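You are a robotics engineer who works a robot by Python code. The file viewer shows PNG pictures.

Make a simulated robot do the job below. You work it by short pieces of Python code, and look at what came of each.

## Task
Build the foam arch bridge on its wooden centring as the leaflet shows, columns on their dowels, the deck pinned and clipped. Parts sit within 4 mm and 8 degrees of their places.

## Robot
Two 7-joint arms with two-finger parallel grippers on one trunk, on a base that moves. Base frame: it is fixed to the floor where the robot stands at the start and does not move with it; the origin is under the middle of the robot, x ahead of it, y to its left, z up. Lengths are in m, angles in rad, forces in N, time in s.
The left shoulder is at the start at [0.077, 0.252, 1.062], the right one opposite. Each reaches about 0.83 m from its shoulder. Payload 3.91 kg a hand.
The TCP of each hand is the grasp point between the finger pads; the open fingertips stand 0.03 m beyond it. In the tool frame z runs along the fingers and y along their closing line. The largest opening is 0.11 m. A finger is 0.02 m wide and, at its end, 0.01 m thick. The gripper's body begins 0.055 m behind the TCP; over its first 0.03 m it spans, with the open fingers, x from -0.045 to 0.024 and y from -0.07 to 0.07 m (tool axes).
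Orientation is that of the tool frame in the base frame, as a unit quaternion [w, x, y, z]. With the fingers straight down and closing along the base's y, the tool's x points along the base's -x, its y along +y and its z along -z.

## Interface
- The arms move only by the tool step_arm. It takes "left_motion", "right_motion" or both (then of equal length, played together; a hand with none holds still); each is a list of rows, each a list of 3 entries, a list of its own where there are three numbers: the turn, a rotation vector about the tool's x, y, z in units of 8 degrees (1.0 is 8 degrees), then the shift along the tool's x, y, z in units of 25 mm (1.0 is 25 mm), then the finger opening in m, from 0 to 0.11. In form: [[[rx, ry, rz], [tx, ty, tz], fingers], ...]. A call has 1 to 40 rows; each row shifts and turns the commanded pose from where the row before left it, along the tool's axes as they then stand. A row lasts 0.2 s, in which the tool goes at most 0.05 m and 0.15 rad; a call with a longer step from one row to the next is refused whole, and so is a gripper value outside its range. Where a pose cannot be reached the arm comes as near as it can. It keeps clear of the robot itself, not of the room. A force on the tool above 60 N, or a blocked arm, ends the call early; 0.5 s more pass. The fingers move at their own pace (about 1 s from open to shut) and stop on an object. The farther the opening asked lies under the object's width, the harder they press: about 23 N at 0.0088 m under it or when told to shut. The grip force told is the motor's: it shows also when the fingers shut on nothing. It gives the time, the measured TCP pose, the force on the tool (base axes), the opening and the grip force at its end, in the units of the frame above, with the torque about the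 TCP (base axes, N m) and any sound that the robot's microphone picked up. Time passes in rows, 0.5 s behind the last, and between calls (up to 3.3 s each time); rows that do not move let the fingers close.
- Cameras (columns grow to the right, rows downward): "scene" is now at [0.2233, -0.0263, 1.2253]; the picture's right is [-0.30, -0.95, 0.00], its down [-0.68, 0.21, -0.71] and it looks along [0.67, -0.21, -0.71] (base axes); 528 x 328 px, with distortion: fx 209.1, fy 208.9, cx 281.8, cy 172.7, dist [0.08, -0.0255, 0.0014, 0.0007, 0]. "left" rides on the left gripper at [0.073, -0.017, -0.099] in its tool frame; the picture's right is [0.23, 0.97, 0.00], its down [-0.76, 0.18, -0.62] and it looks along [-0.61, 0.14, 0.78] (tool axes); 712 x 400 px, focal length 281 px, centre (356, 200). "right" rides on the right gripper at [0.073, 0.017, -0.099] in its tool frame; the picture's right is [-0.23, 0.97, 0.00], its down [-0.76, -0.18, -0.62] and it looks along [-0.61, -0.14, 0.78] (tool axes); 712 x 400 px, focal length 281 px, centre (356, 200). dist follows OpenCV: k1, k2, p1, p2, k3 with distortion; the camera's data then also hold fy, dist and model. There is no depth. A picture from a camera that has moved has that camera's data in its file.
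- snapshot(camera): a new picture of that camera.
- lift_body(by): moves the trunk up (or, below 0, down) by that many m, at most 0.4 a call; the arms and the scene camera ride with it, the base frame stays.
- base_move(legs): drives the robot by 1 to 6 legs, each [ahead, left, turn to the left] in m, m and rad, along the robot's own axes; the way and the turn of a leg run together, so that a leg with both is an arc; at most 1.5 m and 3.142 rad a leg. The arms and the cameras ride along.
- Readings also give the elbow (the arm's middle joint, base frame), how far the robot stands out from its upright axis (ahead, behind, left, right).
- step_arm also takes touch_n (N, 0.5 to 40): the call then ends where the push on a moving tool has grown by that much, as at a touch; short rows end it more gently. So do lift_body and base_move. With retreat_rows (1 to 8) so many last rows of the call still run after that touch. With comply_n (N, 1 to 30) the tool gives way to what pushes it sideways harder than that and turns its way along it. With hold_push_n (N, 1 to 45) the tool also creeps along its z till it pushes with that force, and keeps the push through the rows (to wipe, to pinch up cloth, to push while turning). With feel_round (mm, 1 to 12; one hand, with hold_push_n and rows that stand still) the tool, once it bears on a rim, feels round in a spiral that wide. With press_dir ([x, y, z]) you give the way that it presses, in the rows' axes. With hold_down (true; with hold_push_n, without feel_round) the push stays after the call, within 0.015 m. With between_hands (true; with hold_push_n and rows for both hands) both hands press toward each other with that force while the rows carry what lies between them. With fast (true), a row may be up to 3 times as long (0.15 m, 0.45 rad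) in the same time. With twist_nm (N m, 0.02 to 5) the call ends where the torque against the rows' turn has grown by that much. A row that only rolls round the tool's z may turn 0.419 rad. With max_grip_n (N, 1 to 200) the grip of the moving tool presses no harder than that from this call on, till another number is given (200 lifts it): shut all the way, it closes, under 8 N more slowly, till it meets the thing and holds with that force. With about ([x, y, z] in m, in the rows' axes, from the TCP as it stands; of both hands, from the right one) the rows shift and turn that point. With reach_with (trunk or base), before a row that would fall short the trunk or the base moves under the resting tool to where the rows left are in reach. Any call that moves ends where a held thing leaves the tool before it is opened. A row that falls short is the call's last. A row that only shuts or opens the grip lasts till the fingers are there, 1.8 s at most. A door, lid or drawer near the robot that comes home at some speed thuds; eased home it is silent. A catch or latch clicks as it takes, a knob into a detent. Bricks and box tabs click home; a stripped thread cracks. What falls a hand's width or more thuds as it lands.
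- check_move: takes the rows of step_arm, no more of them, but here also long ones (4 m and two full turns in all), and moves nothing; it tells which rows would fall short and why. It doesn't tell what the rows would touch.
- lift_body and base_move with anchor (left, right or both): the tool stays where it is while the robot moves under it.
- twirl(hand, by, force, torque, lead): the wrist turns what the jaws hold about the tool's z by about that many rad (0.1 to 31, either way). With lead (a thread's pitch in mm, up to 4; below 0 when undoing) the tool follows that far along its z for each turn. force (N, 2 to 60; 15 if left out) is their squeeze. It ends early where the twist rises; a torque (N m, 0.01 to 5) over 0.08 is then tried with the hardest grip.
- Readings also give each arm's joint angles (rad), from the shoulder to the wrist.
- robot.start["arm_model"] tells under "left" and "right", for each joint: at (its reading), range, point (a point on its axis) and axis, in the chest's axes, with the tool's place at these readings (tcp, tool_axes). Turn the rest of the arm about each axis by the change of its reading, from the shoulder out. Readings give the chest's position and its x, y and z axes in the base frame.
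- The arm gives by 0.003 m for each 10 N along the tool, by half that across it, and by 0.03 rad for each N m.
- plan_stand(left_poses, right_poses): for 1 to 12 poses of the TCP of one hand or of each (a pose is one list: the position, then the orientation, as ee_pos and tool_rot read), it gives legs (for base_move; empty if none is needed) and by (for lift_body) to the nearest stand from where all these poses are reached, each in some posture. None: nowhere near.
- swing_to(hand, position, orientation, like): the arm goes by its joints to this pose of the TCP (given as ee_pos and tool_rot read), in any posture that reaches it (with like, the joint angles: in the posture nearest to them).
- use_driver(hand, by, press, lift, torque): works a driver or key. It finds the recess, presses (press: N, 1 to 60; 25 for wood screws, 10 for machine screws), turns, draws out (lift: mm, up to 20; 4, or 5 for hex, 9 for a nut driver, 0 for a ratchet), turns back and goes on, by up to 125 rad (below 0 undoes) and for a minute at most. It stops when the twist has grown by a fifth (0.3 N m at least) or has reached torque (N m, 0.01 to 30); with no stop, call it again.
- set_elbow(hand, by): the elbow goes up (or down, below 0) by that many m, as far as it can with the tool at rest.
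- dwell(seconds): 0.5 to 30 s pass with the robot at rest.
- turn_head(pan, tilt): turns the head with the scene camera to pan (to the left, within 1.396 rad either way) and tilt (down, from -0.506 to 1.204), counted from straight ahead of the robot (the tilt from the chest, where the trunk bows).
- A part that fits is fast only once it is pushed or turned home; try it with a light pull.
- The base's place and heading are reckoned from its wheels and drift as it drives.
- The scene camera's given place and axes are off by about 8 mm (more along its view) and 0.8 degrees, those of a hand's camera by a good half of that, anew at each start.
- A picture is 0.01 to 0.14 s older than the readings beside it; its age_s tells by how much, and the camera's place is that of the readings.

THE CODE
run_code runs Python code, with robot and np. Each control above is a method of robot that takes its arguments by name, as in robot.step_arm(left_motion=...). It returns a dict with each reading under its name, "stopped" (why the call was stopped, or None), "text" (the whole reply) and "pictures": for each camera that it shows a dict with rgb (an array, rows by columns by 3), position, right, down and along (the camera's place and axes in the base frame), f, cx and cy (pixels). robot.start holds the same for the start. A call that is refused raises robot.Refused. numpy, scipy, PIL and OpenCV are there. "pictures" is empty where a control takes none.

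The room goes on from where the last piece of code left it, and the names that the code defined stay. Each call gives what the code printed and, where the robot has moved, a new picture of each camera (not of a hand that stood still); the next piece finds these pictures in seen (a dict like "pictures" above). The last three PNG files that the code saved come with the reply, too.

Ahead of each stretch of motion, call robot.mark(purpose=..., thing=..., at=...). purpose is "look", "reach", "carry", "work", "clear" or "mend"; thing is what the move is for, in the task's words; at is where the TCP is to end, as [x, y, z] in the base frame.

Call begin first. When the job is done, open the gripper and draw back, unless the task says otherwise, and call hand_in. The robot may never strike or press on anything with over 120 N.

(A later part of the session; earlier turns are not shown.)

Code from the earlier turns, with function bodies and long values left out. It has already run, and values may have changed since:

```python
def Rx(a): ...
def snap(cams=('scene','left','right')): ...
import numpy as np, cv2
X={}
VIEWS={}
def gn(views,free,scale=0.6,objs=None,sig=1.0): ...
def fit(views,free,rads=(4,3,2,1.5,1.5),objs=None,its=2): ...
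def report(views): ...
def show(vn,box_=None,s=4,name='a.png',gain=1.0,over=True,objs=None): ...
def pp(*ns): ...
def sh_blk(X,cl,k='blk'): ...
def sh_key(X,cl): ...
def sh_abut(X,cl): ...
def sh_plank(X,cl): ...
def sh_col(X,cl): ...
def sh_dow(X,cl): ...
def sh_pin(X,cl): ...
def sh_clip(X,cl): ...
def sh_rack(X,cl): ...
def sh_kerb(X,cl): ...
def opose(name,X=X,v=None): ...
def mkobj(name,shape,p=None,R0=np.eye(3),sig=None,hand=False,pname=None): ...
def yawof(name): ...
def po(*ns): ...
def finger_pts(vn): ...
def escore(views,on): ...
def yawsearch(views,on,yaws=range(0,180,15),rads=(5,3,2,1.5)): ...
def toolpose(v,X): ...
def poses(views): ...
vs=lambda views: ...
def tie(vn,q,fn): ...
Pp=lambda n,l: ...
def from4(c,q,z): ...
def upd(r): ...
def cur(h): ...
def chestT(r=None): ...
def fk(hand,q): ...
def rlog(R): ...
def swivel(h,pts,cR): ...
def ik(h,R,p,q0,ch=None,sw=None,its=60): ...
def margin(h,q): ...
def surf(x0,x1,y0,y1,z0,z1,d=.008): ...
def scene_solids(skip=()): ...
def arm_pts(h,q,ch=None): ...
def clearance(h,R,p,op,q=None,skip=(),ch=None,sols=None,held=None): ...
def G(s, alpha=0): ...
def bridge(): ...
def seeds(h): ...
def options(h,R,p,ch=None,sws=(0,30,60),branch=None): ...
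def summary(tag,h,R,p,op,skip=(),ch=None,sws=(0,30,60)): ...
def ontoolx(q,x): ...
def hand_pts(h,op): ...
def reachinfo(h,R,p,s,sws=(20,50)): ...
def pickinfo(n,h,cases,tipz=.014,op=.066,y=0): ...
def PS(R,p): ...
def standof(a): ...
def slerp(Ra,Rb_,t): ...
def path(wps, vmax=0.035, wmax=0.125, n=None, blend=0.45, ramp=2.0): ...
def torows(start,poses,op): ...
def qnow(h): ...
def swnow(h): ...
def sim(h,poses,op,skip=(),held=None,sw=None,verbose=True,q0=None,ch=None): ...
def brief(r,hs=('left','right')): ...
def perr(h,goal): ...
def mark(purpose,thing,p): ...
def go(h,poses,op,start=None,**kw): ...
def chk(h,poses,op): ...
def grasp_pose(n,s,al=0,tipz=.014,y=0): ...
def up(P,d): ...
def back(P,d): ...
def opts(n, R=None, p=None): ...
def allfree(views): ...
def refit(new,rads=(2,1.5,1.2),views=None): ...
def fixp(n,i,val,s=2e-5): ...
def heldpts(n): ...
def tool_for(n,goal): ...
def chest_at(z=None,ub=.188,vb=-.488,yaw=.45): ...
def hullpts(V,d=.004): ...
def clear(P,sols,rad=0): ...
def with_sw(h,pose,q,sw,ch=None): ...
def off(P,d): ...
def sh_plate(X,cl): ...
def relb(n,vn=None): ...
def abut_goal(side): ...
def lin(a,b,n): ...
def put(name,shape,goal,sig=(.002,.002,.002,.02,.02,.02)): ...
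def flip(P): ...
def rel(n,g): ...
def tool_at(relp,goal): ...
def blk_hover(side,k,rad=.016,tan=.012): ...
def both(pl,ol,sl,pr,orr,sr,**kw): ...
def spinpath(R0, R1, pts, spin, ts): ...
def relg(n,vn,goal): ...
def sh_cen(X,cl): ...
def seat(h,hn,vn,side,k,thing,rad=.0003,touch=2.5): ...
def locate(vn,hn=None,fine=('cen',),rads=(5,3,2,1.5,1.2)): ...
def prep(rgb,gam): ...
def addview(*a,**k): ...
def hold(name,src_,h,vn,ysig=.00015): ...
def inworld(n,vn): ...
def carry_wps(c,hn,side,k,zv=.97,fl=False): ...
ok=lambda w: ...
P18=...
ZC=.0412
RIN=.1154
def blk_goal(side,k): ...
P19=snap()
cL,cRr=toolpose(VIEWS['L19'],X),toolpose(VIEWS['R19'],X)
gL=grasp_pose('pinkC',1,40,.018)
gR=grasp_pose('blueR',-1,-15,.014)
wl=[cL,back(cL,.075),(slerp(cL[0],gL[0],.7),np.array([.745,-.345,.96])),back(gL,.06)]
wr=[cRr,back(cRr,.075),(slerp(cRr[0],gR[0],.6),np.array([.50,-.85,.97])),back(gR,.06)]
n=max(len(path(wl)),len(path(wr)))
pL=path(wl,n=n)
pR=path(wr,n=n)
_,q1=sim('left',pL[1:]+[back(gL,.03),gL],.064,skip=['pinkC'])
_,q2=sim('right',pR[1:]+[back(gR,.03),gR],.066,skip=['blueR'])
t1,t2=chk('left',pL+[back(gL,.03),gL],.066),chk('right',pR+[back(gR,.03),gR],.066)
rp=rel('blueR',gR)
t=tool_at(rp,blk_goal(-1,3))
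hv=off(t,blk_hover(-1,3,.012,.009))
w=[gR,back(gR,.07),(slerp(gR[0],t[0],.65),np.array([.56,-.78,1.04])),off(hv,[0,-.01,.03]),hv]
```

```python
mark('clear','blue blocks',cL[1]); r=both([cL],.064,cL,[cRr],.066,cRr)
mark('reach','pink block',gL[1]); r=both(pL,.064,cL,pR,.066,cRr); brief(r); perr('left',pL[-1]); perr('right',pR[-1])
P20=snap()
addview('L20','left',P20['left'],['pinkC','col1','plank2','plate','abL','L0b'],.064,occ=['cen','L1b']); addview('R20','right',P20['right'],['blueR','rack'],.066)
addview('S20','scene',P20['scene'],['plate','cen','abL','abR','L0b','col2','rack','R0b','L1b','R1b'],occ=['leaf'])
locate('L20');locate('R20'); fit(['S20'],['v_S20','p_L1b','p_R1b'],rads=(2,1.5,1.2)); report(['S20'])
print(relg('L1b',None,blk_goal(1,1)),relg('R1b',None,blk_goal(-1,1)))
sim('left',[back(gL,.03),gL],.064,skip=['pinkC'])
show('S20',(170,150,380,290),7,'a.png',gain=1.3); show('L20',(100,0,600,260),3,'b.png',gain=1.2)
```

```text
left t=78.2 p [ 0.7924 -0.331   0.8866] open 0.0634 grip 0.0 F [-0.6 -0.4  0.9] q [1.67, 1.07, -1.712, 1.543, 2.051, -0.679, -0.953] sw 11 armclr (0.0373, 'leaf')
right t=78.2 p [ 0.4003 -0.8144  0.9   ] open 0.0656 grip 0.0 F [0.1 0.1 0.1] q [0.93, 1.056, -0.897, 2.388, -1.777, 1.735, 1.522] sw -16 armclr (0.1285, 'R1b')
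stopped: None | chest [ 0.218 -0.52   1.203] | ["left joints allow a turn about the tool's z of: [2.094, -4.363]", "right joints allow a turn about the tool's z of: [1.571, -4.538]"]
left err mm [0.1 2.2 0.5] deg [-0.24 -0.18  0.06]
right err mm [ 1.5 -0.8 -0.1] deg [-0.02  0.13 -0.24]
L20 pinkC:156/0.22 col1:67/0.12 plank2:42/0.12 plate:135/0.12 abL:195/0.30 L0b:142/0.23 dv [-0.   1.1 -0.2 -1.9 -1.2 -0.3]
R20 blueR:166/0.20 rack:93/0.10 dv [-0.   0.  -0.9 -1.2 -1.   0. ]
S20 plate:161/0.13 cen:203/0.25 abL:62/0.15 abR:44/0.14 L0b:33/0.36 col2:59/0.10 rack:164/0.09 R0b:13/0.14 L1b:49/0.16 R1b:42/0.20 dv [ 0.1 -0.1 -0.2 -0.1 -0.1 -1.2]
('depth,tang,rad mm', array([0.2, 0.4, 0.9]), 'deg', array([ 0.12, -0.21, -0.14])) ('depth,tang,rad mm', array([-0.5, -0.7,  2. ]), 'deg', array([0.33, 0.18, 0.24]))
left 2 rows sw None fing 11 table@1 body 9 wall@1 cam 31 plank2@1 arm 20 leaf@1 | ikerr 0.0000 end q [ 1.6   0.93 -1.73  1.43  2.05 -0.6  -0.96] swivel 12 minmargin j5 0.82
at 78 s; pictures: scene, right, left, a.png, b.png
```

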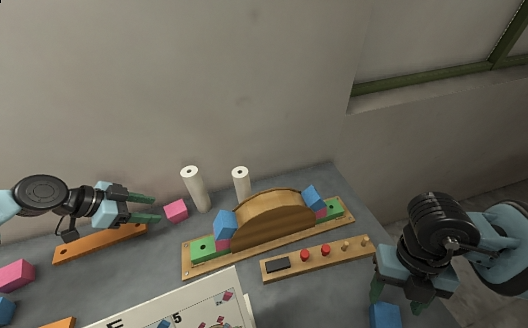

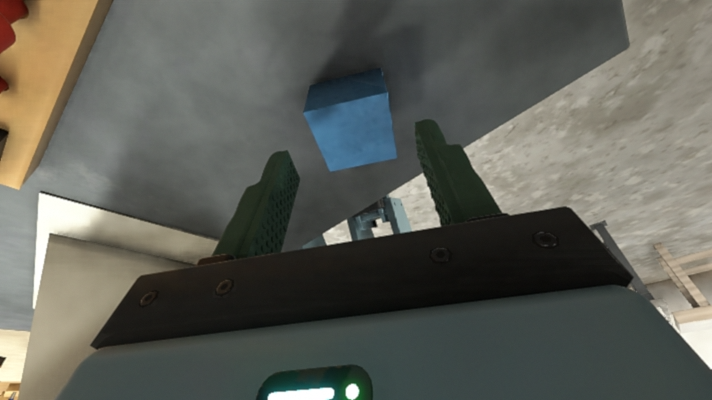

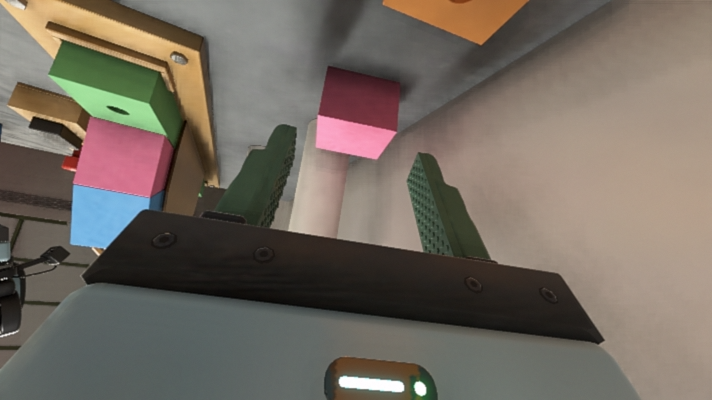

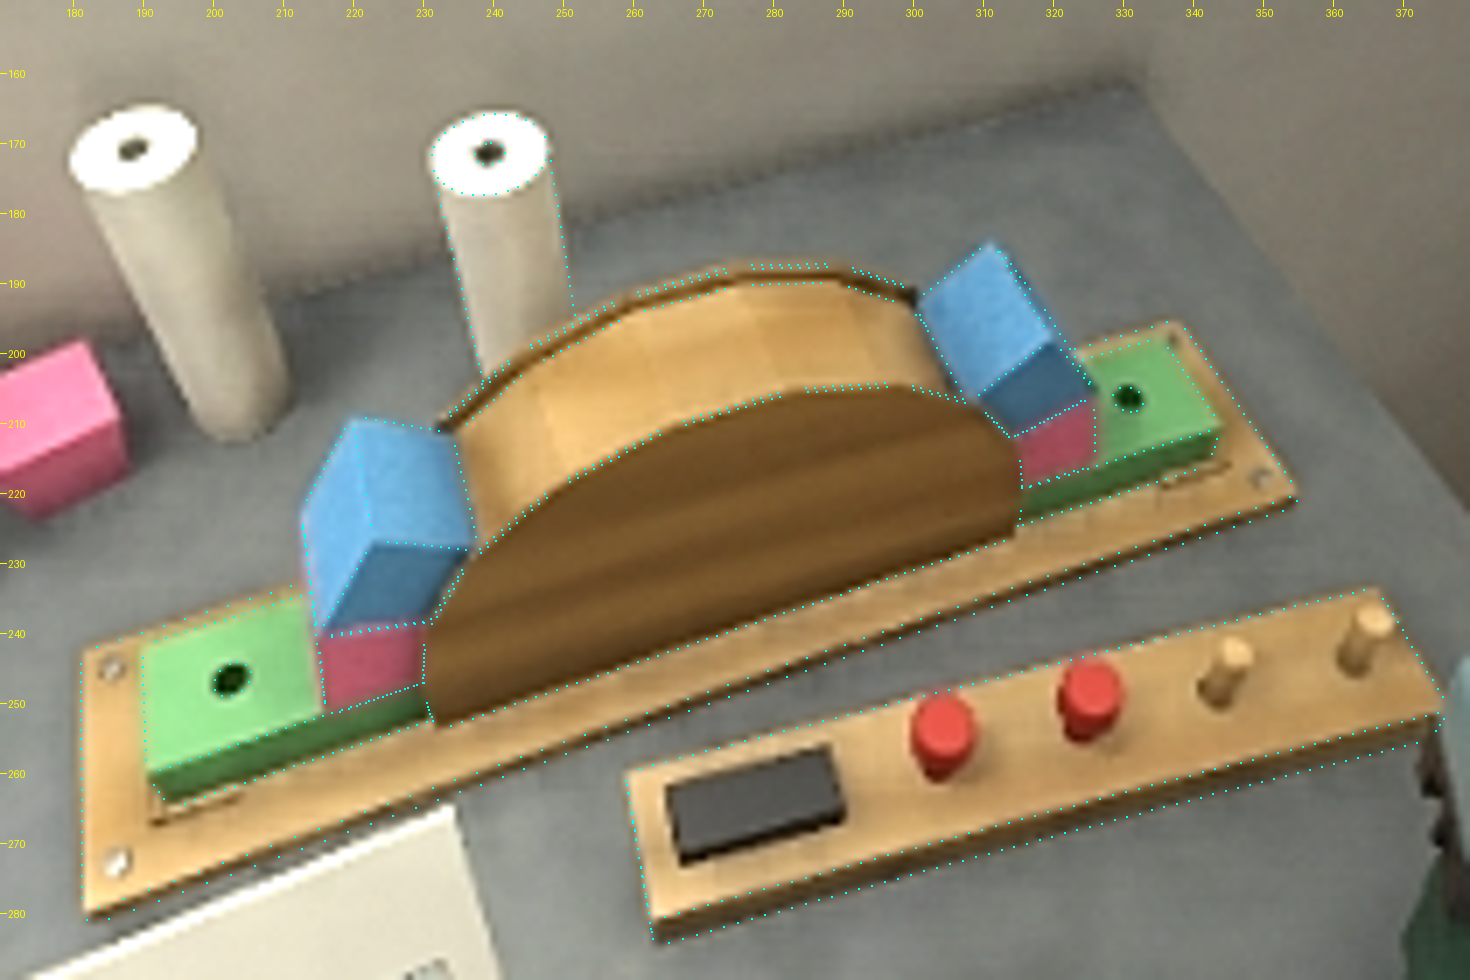

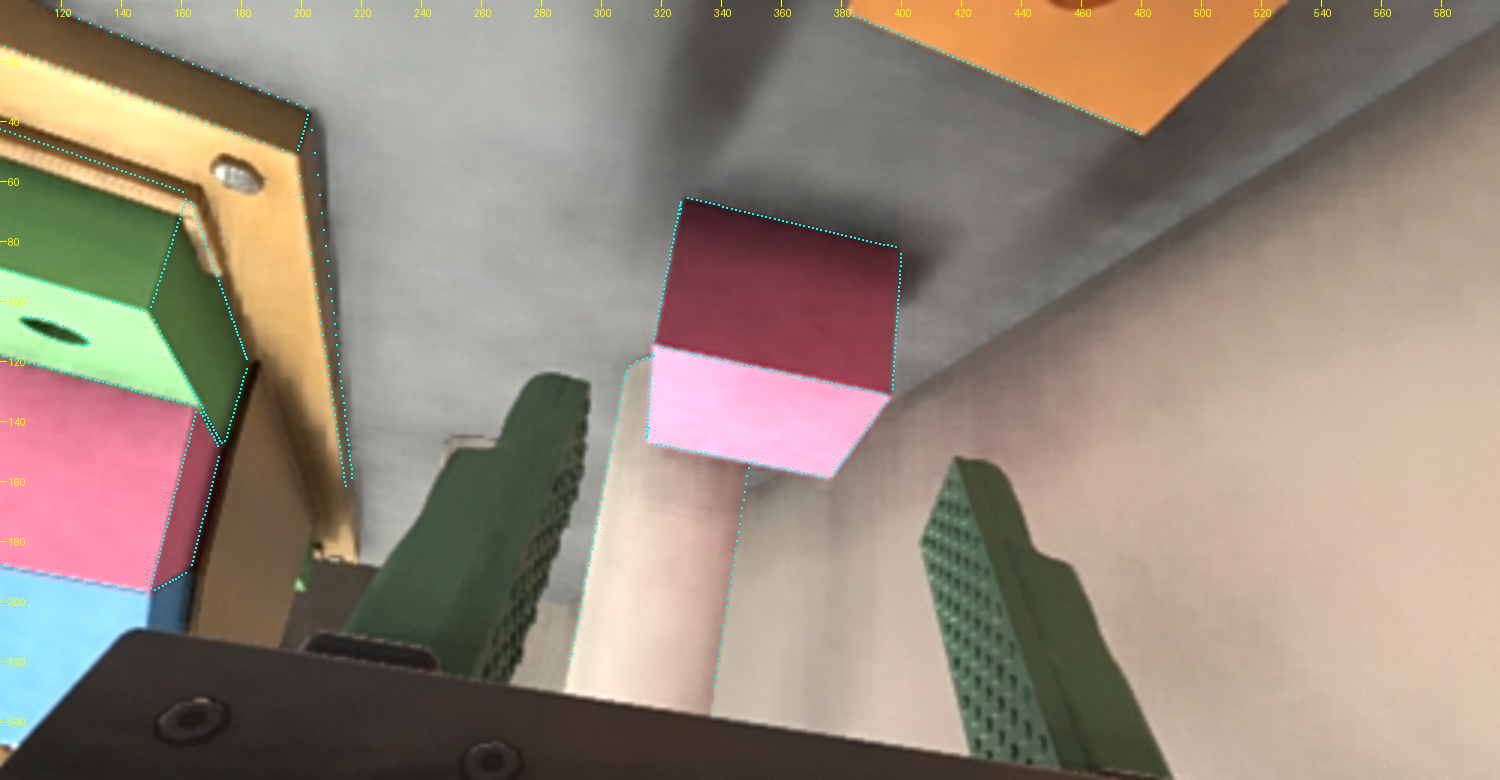

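```python
mark('reach','pink block',gL[1]); r=upd(robot.set_elbow(hand='left',by=0.03)); brief(r,('left',))
P=snap(('left',)); addview('L21','left',P['left'],VIEWS['L20']['objs'],.064,occ=['cen','L1b']); locate('L21')
gL=grasp_pose('pinkC',1,40,.018); sL=toolpose(VIEWS['L21'],X)
r=go('left',path([sL,back(gL,.03),gL],n=5)+[gL]*2,[.064]*6+[0],start=sL); brief(r,('left',)); perr('left',gL)
P=snap(('left',)); addview('L22','left',P['left'],['col1','plate','abL','L0b'],.05,occ=['cen','L1b']); hold('hL4','pinkC','left','L22'); locate('L22','hL4'); inworld('hL4','L22')
c=toolpose(VIEWS['L22'],X); t=tool_for('hL4',blk_goal(-1,2)); hv=off(t,blk_hover(-1,2,.012,.009))
w=[c,off(c,[-.02,.03,.06]),(slerp(c[0],t[0],.3),np.array([.69,-.42,1.03])),(slerp(c[0],t[0],.8),np.array([.655,-.66,1.045])),off(hv,[0,-.008,.03]),hv]
pL=path(w); w1,_=sim('left',pL[2:],.05,held=heldpts('hL4')); t1=chk('left',pL+[t],0); print(t1)
if t1=='every row is in reach' and ok(w1) and r['left_opening']>.048:
    mark('carry','pink block',t[1]); r=go('left',pL,0,start=c); brief(r,('left',)); P23=snap()
```

```text
left t=79.3 p [ 0.7926 -0.3312  0.8868] open 0.0634 grip 0.0 F [1.  0.2 0.3] q [1.897, 1.037, -2.033, 1.546, 2.26, -0.576, -1.065] sw 20 armclr (0.0493, 'wall')
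stopped: None | chest [ 0.218 -0.521  1.202] | []
L21 pinkC:156/0.20 col1:67/0.12 plank2:42/0.12 plate:130/0.14 abL:193/0.26 L0b:142/0.22 dv [ 0.   0.9 -0.4 -2.1 -1.1 -0.1]
left t=81.4 p [ 0.8035 -0.3707  0.8403] open 0.0498 grip 11.2 F [0.2 0.1 0.2] q [1.77, 0.897, -1.99, 1.426, 2.26, -0.513, -1.068] sw 21 armclr (0.0382, 'wall')
stopped: None | chest [ 0.218 -0.52   1.202] | ["left joints allow a turn about the tool's z of: [2.094, -4.363]"]
left err mm [ 1.  -0.4  0.2] deg [ 0.36  0.05 -0.1 ]
L22 col1:8/0.06 plate:179/0.17 abL:187/0.21 L0b:97/0.20 hL4:193/0.17 dv [ 0.7 -1.3 -0.2  0.5 -1.3 -0.3]
hL4 world [ 0.808  -0.3904  0.7992] [15.27 -0.   -0.09] in hand [ 9.9  0.  44.6  0.4 -0.3 -0.7]
left 17 rows sw None fing 18 cen@16 body 31 wall@0 cam 92 plank2@0 held 7 cen@16 arm 61 wall@0 | ikerr 0.0001 end q [ 2.21 -0.23 -2.09  1.1   2.11 -1.22 -0.19] swivel 36 minmargin j2 0.17
every row is in reach
left t=85.5 p [ 0.6557 -0.725   0.9899] open 0.0498 grip 11.3 F [-0.  -0.1 -0.9] q [2.157, -0.197, -1.995, 1.1, 2.007, -1.279, -0.166] sw 29 armclr (0.1095, 'leaf')
stopped: None | chest [ 0.218 -0.52   1.203] | ["left joints allow a turn about the tool's z of: [2.793, -1.047]"]
at 86 s; pictures: scene, left
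```

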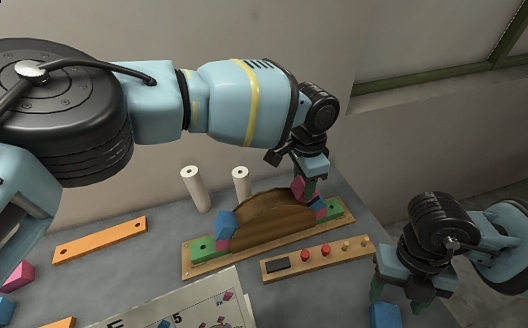

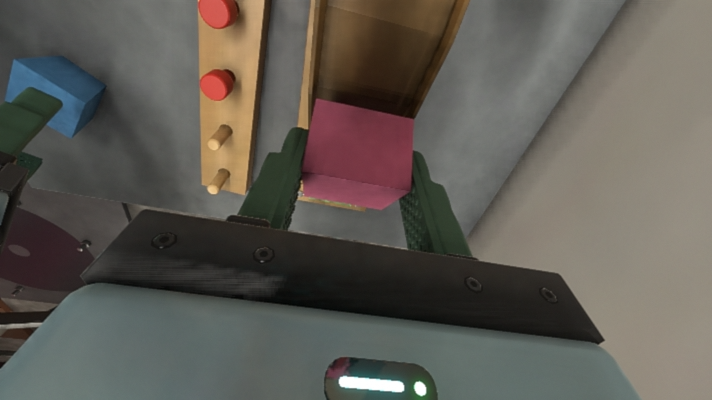

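```python
addview('L23','left',P23['left'],['hL4','rack','blueR','plate','cen'],.05,occ=['abR','R1b','R0b']); locate('L23','hL4'); print(relg('hL4','L23',blk_goal(-1,2)))
show('L23',(150,0,510,230),4,'a.png',gain=1.6)
d=relg('hL4','L23',blk_goal(-1,2))[1]
if abs(d[0])<3 and abs(d[1]-9)<4 and abs(d[2]-12)<4:
    seat('left','hL4','L23',-1,2,'pink block',touch=3); P24=snap()
    addview('L24','left',P24['left'],VIEWS['L23']['objs'],.05,occ=['abR','R1b','R0b']); locate('L24','hL4'); print(relg('hL4','L24',blk_goal(-1,2)))
```

```text
L23 hL4:196/0.38 rack:88/0.12 blueR:158/0.18 plate:42/0.24 cen:278/0.25 dv [ 0.3 -0.1  0.2  2.5 -2.9 -0.5]
('depth,tang,rad mm', array([ 0.7, 11.5, 13. ]), 'deg', array([-0.06,  0.23,  0.  ]))
left t=87.5 p [ 0.6543 -0.7268  0.9718] open 0.0498 grip 10.9 F [-0.4 -1.5  0.3] q [2.119, -0.206, -2.005, 1.089, 1.979, -1.26, -0.168] sw 29 armclr (0.1029, 'leaf')
stopped: stopped in row 7 (left hand): the force on the tool changed by as much as was asked; the commanded pose now lies on the row's line, as far along as the tool got | chest [ 0.218 -0.52   1.202] | ["left joints allow a turn about the tool's z of: [2.793, -1.396]", "stopped in row 7 (left hand): the force on the tool changed by as much as was asked; the commanded pose now lies on the row's line, as far along as the tool got"]
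L24 hL4:198/0.22 rack:92/0.12 blueR:150/0.21 plate:44/0.23 cen:294/0.30 dv [ 1.5 -0.2 -0.9  2.9 -4.3  1.4]
('depth,tang,rad mm', array([-0.6, -2.1, -0.1]), 'deg', array([-0.11, -0.1 , -0.35]))
at 88 s; pictures: scene, left, a.png
```

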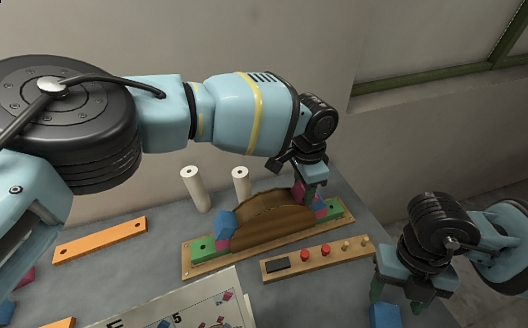

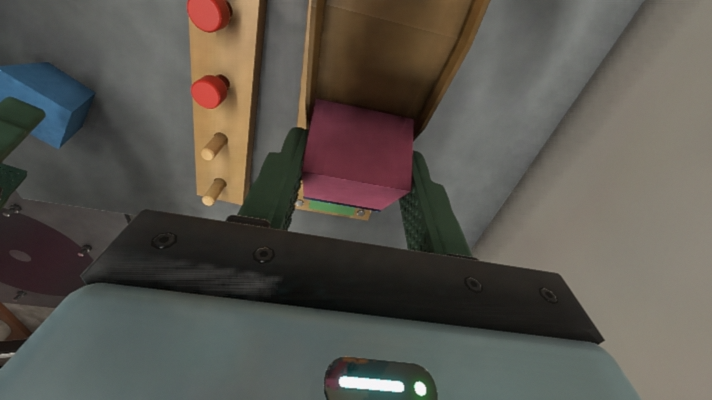

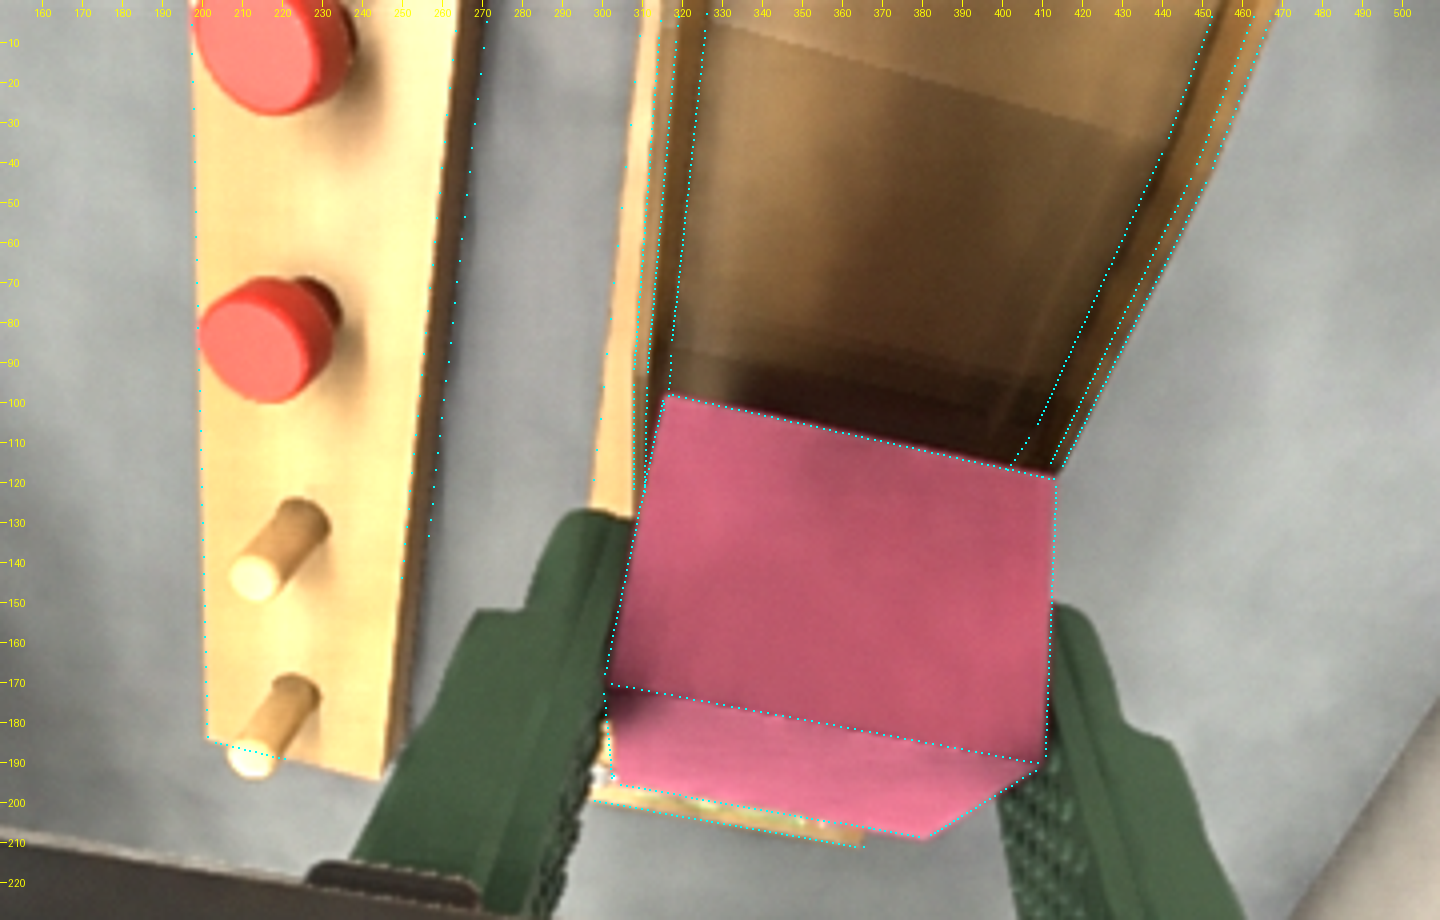

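```python
put('R2b','blk',opose('hL4',X,VIEWS['L24']))
c=toolpose(VIEWS['L24'],X); g=grasp_pose('pinkA',-1,10,.014)
w=[c,back(c,.07),(slerp(c[0],g[0],.3),np.array([.66,-.50,1.05])),(slerp(c[0],g[0],.85),np.array([.70,-.12,.99])),back(g,.06)]
pL=path(w); w1,q1=sim('left',pL[1:]+[back(g,.03),g],.066,skip=['pinkA']); t1=chk('left',pL+[back(g,.03),g],.066); print(t1)
rp=rel('pinkA',g); t=tool_at(rp,flip(blk_goal(1,2))); hv=off(t,blk_hover(1,2,.012,.009)); print(np.round(t[0],2))
w=[g,up(g,.07),(slerp(g[0],t[0],.65),np.array([.68,-.35,1.0])),off(hv,[0,.02,.025]),hv]
sim('left',path(w)[2:]+[t],.05,skip=['pinkA'],q0=q1,held=opts('pinkA',*rp))
if t1=='every row is in reach' and ok(w1):
    mark('clear','pink block',c[1]); r=go('left',[c],.066,start=c)
    mark('reach','pink block',g[1]); r=go('left',pL,.066,start=c); brief(r,('left',)); P25=snap()
    addview('L25','left',P25['left'],['pinkA','blueA','plank1','plank2'],.066); locate('L25')
    addview('S25','scene',P25['scene'],['plate','cen','abL','abR','L0b','col1','col2','rack','R0b','L1b','R1b','R2b'],occ=['leaf'])
    fit(['S25'],['v_S25','p_R2b','p_R1b'],rads=(2,1.5,1.2)); report(['S25'])
    print(relg('R1b',None,blk_goal(-1,1)),relg('R2b',None,blk_goal(-1,2))); show('S25',(260,160,360,235),14,'a.png',gain=1.3)
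```

```text
left 26 rows sw None fing 8 R2b@0 body 50 blueA@25 cam 52 wall@25 arm 93 R2b@0 | ikerr 0.0000 end q [ 2.22  1.33 -2.47  1.53  1.54 -0.83 -2.41] swivel 29 minmargin j3 0.10
every row is in reach
[[-0.    1.    0.  ]
 [ 0.87  0.   -0.5 ]
 [-0.5   0.   -0.87]]
left 19 rows sw None fing 7 cen@18 body 45 L1b@18 cam 53 wall@0 held 0 L1b@18 arm 97 L1b@18 | ikerr 0.0002 end q [ 2.28  0.56 -2.23  1.96  1.79 -0.52 -0.15] swivel 30 minmargin j3 0.13
left t=93.6 p [ 0.7306 -0.0407  0.9068] open 0.0656 grip 0.0 F [ 0.2  0.9 -0.2] q [2.239, 1.489, -2.199, 1.662, 1.436, -1.115, -2.403] sw 14 armclr (0.0999, 'leaf')
stopped: None | chest [ 0.219 -0.52   1.2  ] | ["left joints allow a turn about the tool's z of: [0.524, -5.411]"]
L25 pinkA:127/0.13 blueA:58/0.10 plank2:273/0.09 dv [-0.4 -0.8 -0.5  1.3 -0.4  1.8]
S25 plate:162/0.12 cen:193/0.24 abL:62/0.16 abR:45/0.20 L0b:33/0.41 col1:84/0.14 col2:61/0.10 rack:165/0.12 R0b:13/0.24 L1b:49/0.20 R1b:28/0.25 R2b:38/0.09 dv [ 0.1 -0.1 -0.1 -0.  -0.  -0.9]
('depth,tang,rad mm', array([-0.2, -0.3,  1.5]), 'deg', array([0.08, 0.34, 0.13])) ('depth,tang,rad mm', array([-0.4, -2.2,  0.3]), 'deg', array([-0.06, -0.14, -0.28]))
at 94 s; pictures: scene, left, a.png
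```

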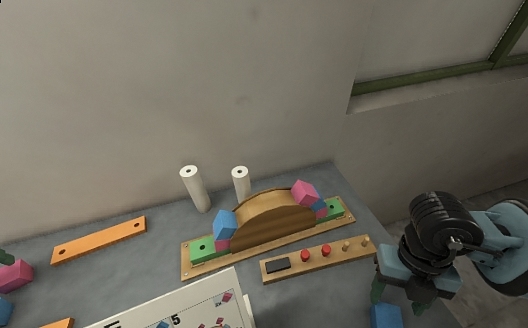

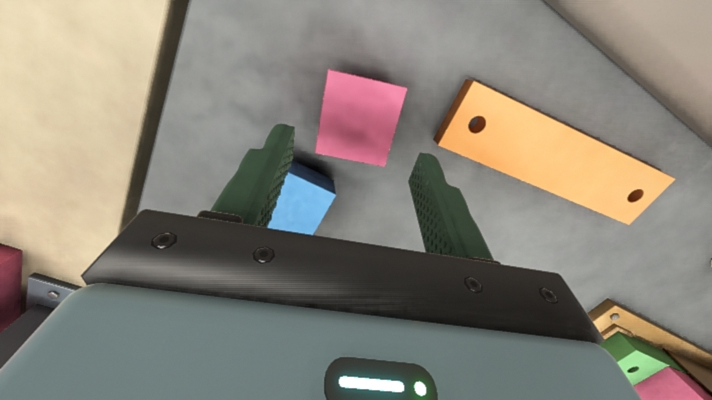

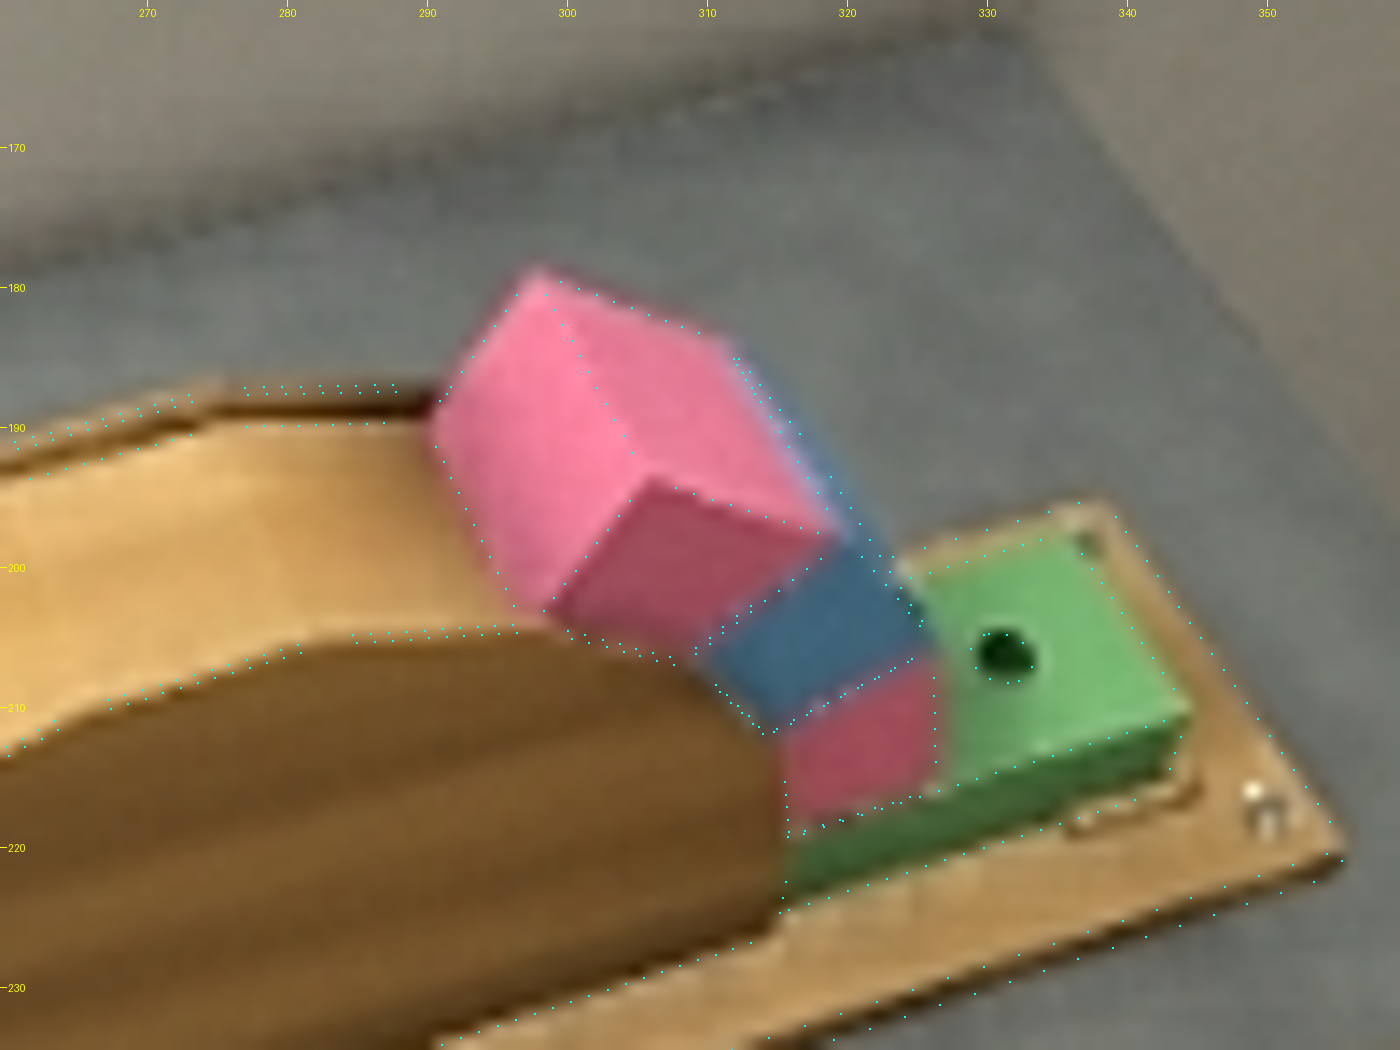

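```python
g=grasp_pose('pinkA',-1,10,.014); s_=toolpose(VIEWS['L25'],X); mark('reach','pink block',g[1])
r=go('left',path([s_,back(g,.03),g],n=5)+[g]*2,[.066]*6+[0],start=s_); brief(r,('left',)); perr('left',g)
P=snap(('left',)); addview('L26','left',P['left'],['plank2'],.05,occ=['blueA']); hold('hL5','pinkA','left','L26'); locate('L26','hL5'); inworld('hL5','L26')
c=toolpose(VIEWS['L26'],X); t=tool_for('hL5',flip(blk_goal(1,2))); hv=off(t,blk_hover(1,2,.012,.009))
w=[c,up(c,.07),(slerp(c[0],t[0],.65),np.array([.68,-.35,1.0])),off(hv,[0,.02,.025]),hv]
pL=path(w); w1,_=sim('left',pL[2:],.05,held=heldpts('hL5')); t1=chk('left',pL+[t],0); print(t1)
if t1=='every row is in reach' and ok(w1) and r['left_opening']>.048:
    mark('carry','pink block',t[1]); r=go('left',pL,0,start=c); brief(r,('left',)); P27=snap()
    addview('L27','left',P27['left'],['hL5','plate','L1b','L0b','col2','rack','blueR','clip','cen'],.05,occ=['leaf','abL']); locate('L27','hL5',fine=('cen','L1b','L0b'))
    fit(['L27','S25','S20'],['v_L27','p_L1b','p_hL5'],rads=(2.5,1.5,1.2)); report(['L27'])
    print(relg('L1b',None,blk_goal(1,1)),relg('hL5','L27',blk_goal(1,2))); show('L27',(180,0,540,260),4,'a.png',gain=1.2)
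```

```text
left t=96.0 p [ 0.7405 -0.0384  0.8431] open 0.0495 grip 11.3 F [ 0.1  0.3 -0.7] q [2.063, 1.375, -2.238, 1.534, 1.491, -0.901, -2.407] sw 24 armclr (0.0883, 'leaf')
stopped: None | chest [ 0.219 -0.52   1.2  ] | ["left joints allow a turn about the tool's z of: [0.524, -5.411]"]
left err mm [0.6 0.2 0.4] deg [-0.28  0.07  0.19]
L26 plank2:234/0.06 hL5:218/0.23 dv [-0.8 -0.7 -0.4  0.6 -0.1  2.2]
hL5 world [ 0.7451 -0.0379  0.7987] [107.3    0.11   0.12] in hand [-1.3 -0.  43.9  0.7 -2.1 -0.5]
left 18 rows sw None fing 19 cen@17 body 55 L1b@17 cam 54 wall@0 held 7 cen@17 arm 99 leaf@2 | ikerr 0.0001 end q [ 2.16  0.65 -2.01  1.97  1.69 -0.71 -0.11] swivel 18 minmargin j3 0.38
every row is in reach
left t=100.4 p [ 0.6525 -0.5452  0.9776] open 0.0495 grip 11.0 F [-0.  -0.1  0.5] q [2.084, 0.668, -1.929, 1.969, 1.644, -0.77, -0.108] sw 14 armclr (0.0915, 'leaf')
stopped: None | chest [ 0.217 -0.519  1.202] | ["left joints allow a turn about the tool's z of: [2.793, -3.142]"]
L27 hL5:219/0.23 plate:18/0.18 col2:207/0.32 rack:124/0.16 blueR:87/0.27 clip:112/0.43 L1b:163/0.29 cen:130/0.47 dv [ 1.  -0.6  0.4  0.9  1.7  1. ]
L27 hL5:219/0.23 plate:18/0.17 col2:206/0.29 rack:125/0.13 blueR:87/0.23 clip:112/0.36 L1b:163/0.13 cen:117/0.30 dv [ 0.7 -0.3  0.1 -0.3 -0.6  1.3]
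('depth,tang,rad mm', array([0.1, 0.6, 0.6]), 'deg', array([-0.35, -0.38,  0.02])) ('depth,tang,rad mm', array([-1.7, -6.1,  9.2]), 'deg', array([ 0.22,  0.17, -0.11]))
at 100 s; pictures: scene, left, a.png
```

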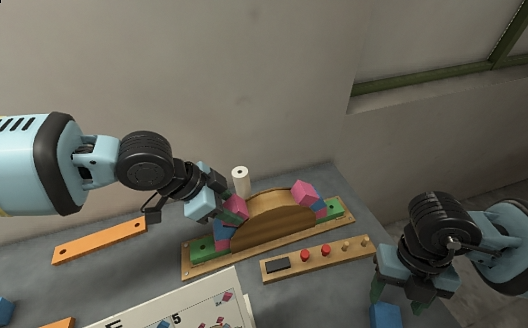

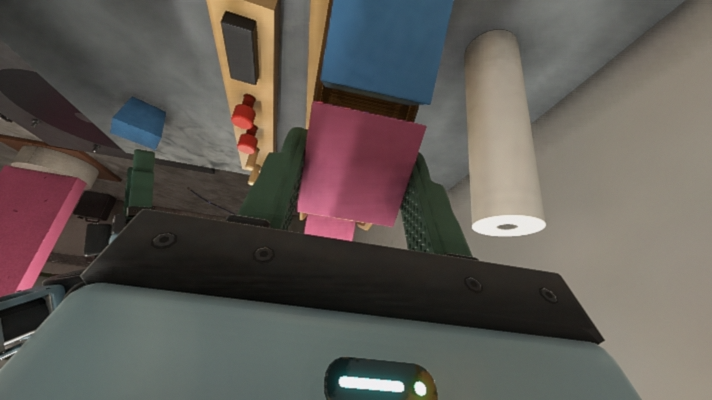

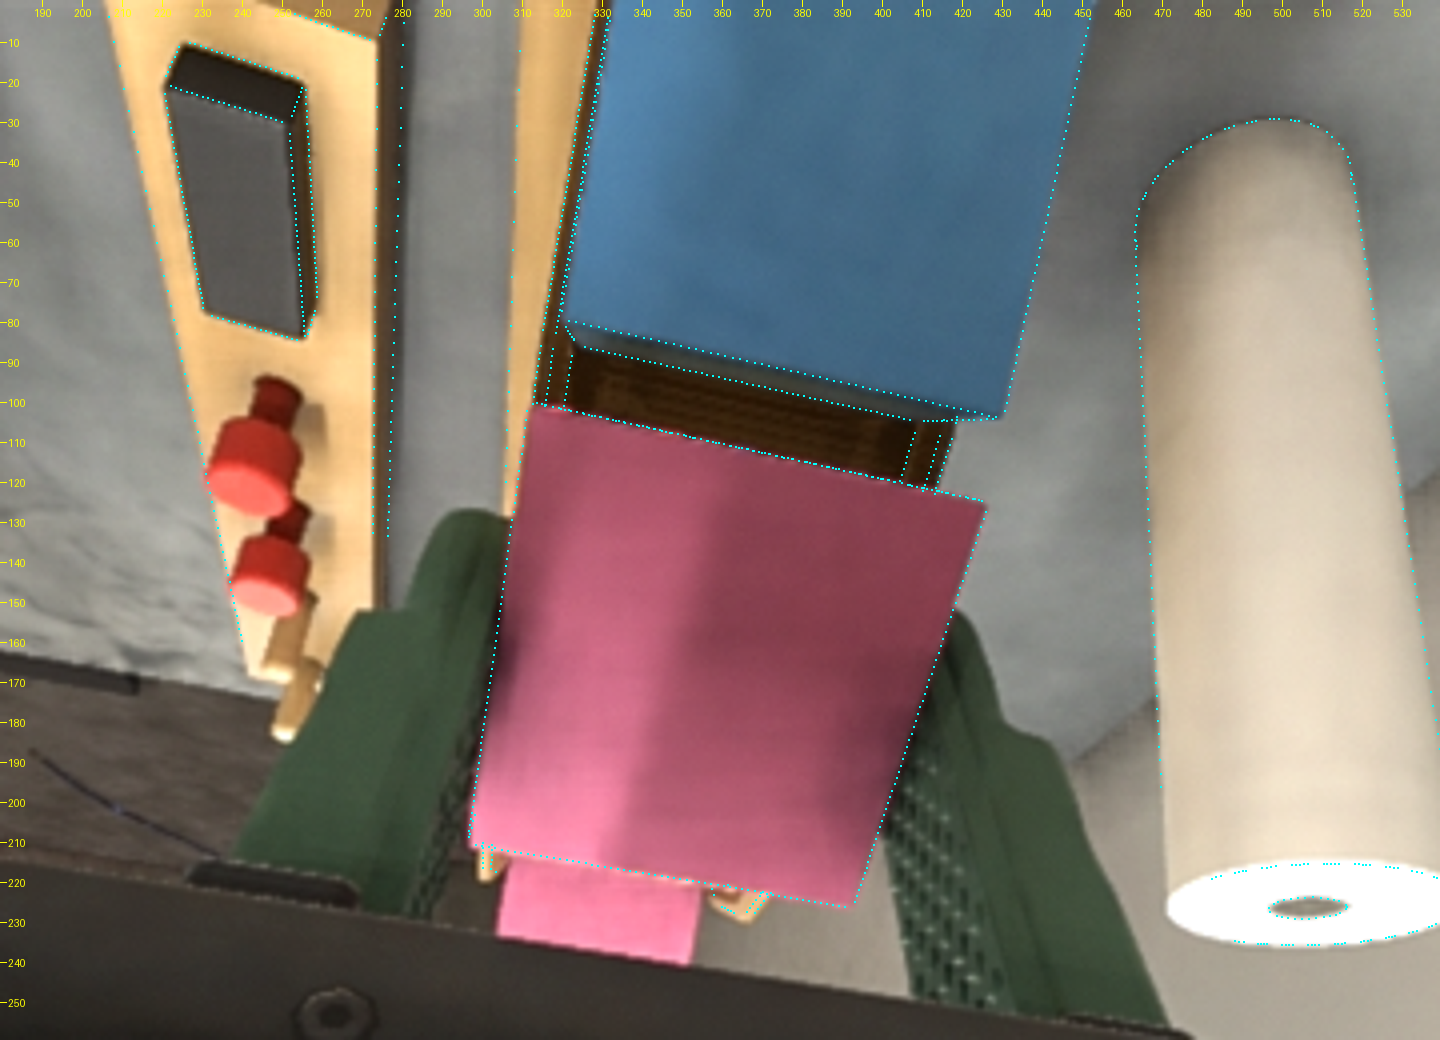

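```python
seat('left','hL5','L27',1,2,'pink block',touch=3); P28=snap()
addview('L28','left',P28['left'],VIEWS['L27']['objs'],.05,occ=['leaf','abL']); locate('L28','hL5',fine=('cen','L1b','L0b')); print(relg('hL5','L28',blk_goal(1,2)))
put('L2b','blk',opose('hL5',X,VIEWS['L28']))
c=toolpose(VIEWS['L28'],X)
for s,al in ((-1,0),(1,0),(-1,-10)):
    g=grasp_pose('blueA',s,al,.014); print(s,al,np.round(g[0][:,0],2))
    w=[c,back(c,.075),(slerp(c[0],g[0],.4),np.array([.67,-.35,1.02])),(slerp(c[0],g[0],.9),np.array([.67,-.08,.97])),back(g,.06)]
    pL=path(w); w1,q1=sim('left',pL[1:]+[back(g,.03),g],.066,skip=['blueA'])
```

```text
left t=102.0 p [ 0.6544 -0.5448  0.9674] open 0.0495 grip 11.7 F [ 0.8 -0.2  0. ] q [2.068, 0.667, -1.939, 1.969, 1.606, -0.75, -0.086] sw 14 armclr (0.0889, 'leaf')
stopped: None | chest [ 0.218 -0.519  1.202] | ["left joints allow a turn about the tool's z of: [2.793, -3.142]"]
L28 hL5:219/0.20 plate:18/0.14 col2:193/0.31 rack:137/0.10 blueR:88/0.18 clip:110/0.39 L1b:178/0.21 cen:128/0.43 dv [-0.7 -0.1 -0.1 -0.2 -0.8 -0.8]
('depth,tang,rad mm', array([-0.2,  0.2,  2.1]), 'deg', array([ 0.03, -0.49,  0.04]))
-1 0 [1.   0.01 0.  ]
left 21 rows sw None fing 8 L2b@0 body 68 L1b@0 cam 98 wall@13 arm 81 device@20 | ikerr 0.0002 end q [ 2.01  1.54 -2.15  1.65  1.53 -1.07 -2.79] swivel 21 minmargin j7 0.21
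1 0 [-1.   -0.01  0.  ]
left 21 rows sw None fing 8 L2b@0 body 68 L1b@0 cam 84 leaf@11 arm 82 device@20 | ikerr 0.0002 end q [ 2.18  1.53 -2.33  1.65  1.54 -1.06  0.36] swivel 21 minmargin j3 0.24
-1 -10 [ 0.98  0.01 -0.17]
left 21 rows sw None fing 8 L2b@0 body 68 L1b@0 cam 72 wall@18 arm 91 leaf@20 | ikerr 0.0002 end q [ 1.92  1.42 -2.08  1.5   1.67 -1.23 -2.87] swivel 23 minmargin j7 0.14
at 102 s; pictures: scene, left
```

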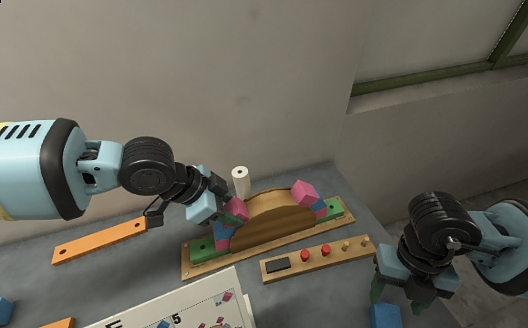

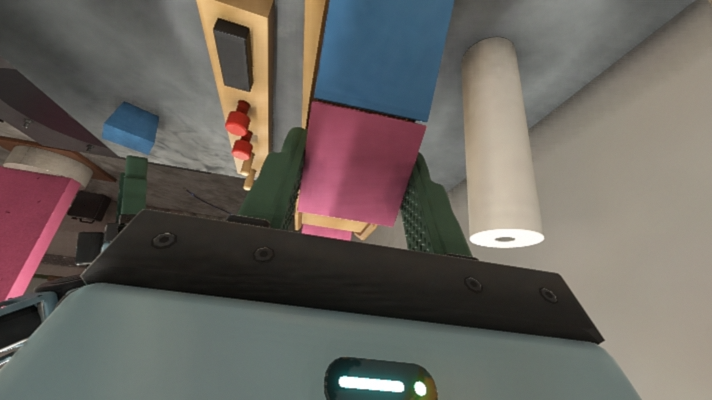

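```python
def finish(h,hn,vn,side,k,thing,tang=0.001,over=.0015,touch=3):
    goal=blk_goal(side,k); Rh,ph=opose(hn,X,VIEWS[vn]); t=tool_for(hn,flip(goal) if (goal[0].T@Rh)[0,0]<0 else goal); t=off(t,goal[0]@[0,side*tang,0])
    c=toolpose(VIEWS[vn],X); mark('carry',thing,t[1]); r=go(h,lin(c,t,2)+lin(t,off(t,[0,0,-over]),1),0,start=c,touch_n=touch); brief(r,(h,)); return r
finish('left','hL5','L28',1,2,'pink block'); P29=snap()
addview('L29','left',P29['left'],VIEWS['L27']['objs'],.05,occ=['leaf','abL']); locate('L29','hL5',fine=('cen','L1b','L0b')); print(relg('hL5','L29',blk_goal(1,2)))
```

```text
left t=103.4 p [ 0.6559 -0.5459  0.9648] open 0.0495 grip 11.8 F [-0.  -0.1 -1.2] q [2.054, 0.668, -1.93, 1.953, 1.63, -0.75, -0.12] sw 14 armclr (0.0869, 'leaf')
stopped: stopped in row 3 (left hand): the force on the tool changed by as much as was asked; the commanded pose now lies on the row's line, as far along as the tool got | chest [ 0.217 -0.519  1.201] | ["left joints allow a turn about the tool's z of: [2.793, -3.142]", "stopped in row 3 (left hand): the force on the tool changed by as much as was asked; the commanded pose now lies on the row's line, as far along as the tool got"]
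L29 hL5:219/0.26 plate:18/0.17 col2:194/0.32 rack:132/0.12 blueR:87/0.29 clip:112/0.31 L1b:182/0.13 cen:89/0.18 dv [ 0.8 -0.5  1.4 -0.2 -2.8 -0.9]
('depth,tang,rad mm', array([0.4, 1.1, 0.1]), 'deg', array([0.32, 0.31, 0.01]))
at 103 s; pictures: scene
```

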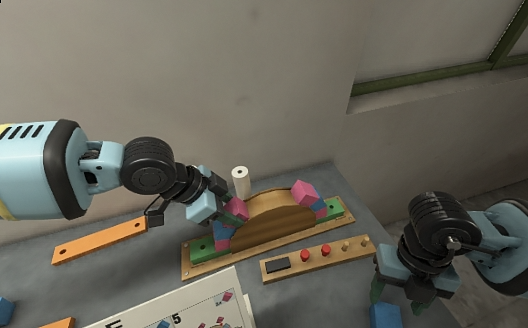

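```python
put('L2b','blk',opose('hL5',X,VIEWS['L29']))
c=toolpose(VIEWS['L29'],X); g=grasp_pose('blueA',1,0,.014)
w=[c,back(c,.075),(slerp(c[0],g[0],.4),np.array([.67,-.35,1.02])),(slerp(c[0],g[0],.9),np.array([.67,-.08,.97])),back(g,.06)]
pL=path(w); w1,q1=sim('left',pL[1:]+[back(g,.03),g],.066,skip=['blueA']); t1=chk('left',pL+[back(g,.03),g],.066); print(t1)
if t1=='every row is in reach' and ok(w1):
    mark('clear','pink block',c[1]); r=go('left',[c],.066,start=c)
    mark('reach','blue block',g[1]); r=go('left',pL,.066,start=c); brief(r,('left',)); P30=snap()
    addview('L30','left',P30['left'],['blueA','plank1','plank2'],.066); locate('L30')
    addview('R30','right',P30['right'],['blueR','rack'],.066); locate('R30')
    addview('S30','scene',P30['scene'],['plate','cen','abL','abR','L0b','col1','col2','rack','R0b','L1b','R1b','R2b','L2b'],occ=['leaf'])
    fit(['S30'],['v_S30','p_L2b'],rads=(2,1.5,1.2)); report(['S30'])
    print(relg('L2b',None,blk_goal(1,2))); show('S30',(170,150,380,290),7,'a.png',gain=1.3)
```

```text
left 21 rows sw None fing 8 L2b@0 body 66 L1b@0 cam 84 leaf@11 arm 82 device@20 | ikerr 0.0002 end q [ 2.17  1.53 -2.32  1.65  1.54 -1.07  0.36] swivel 21 minmargin j3 0.25
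every row is in reach
left t=108.4 p [ 0.665  -0.0236  0.9039] open 0.0655 grip 0.1 F [-0.6  0.3  0.2] q [2.051, 1.623, -1.984, 1.726, 1.52, -1.281, 0.342] sw 11 armclr (0.0934, 'device')
stopped: None | chest [ 0.218 -0.52   1.2  ] | ["left joints allow a turn about the tool's z of: [3.316, -2.618]"]
L30 blueA:157/0.26 plank1:60/0.22 plank2:155/0.09 dv [ 0.4  0.9  0.6  0.5 -1.6 -0.6]
R30 blueR:165/0.19 rack:94/0.09 dv [-1.2  0.3 -0.7 -2.6 -1.9 -1.3]
S30 plate:161/0.13 cen:176/0.25 abL:62/0.17 abR:45/0.16 L0b:33/0.45 col1:84/0.13 col2:58/0.12 rack:165/0.12 R0b:13/0.23 L1b:36/0.19 R1b:28/0.26 R2b:39/0.13 L2b:49/0.14 dv [ 0.1 -0.2 -0.2  0.   0.1 -1. ]
('depth,tang,rad mm', array([0.3, 1.1, 0.3]), 'deg', array([ 0.29,  0.27, -0.01]))
at 108 s; pictures: scene, left, a.png
```

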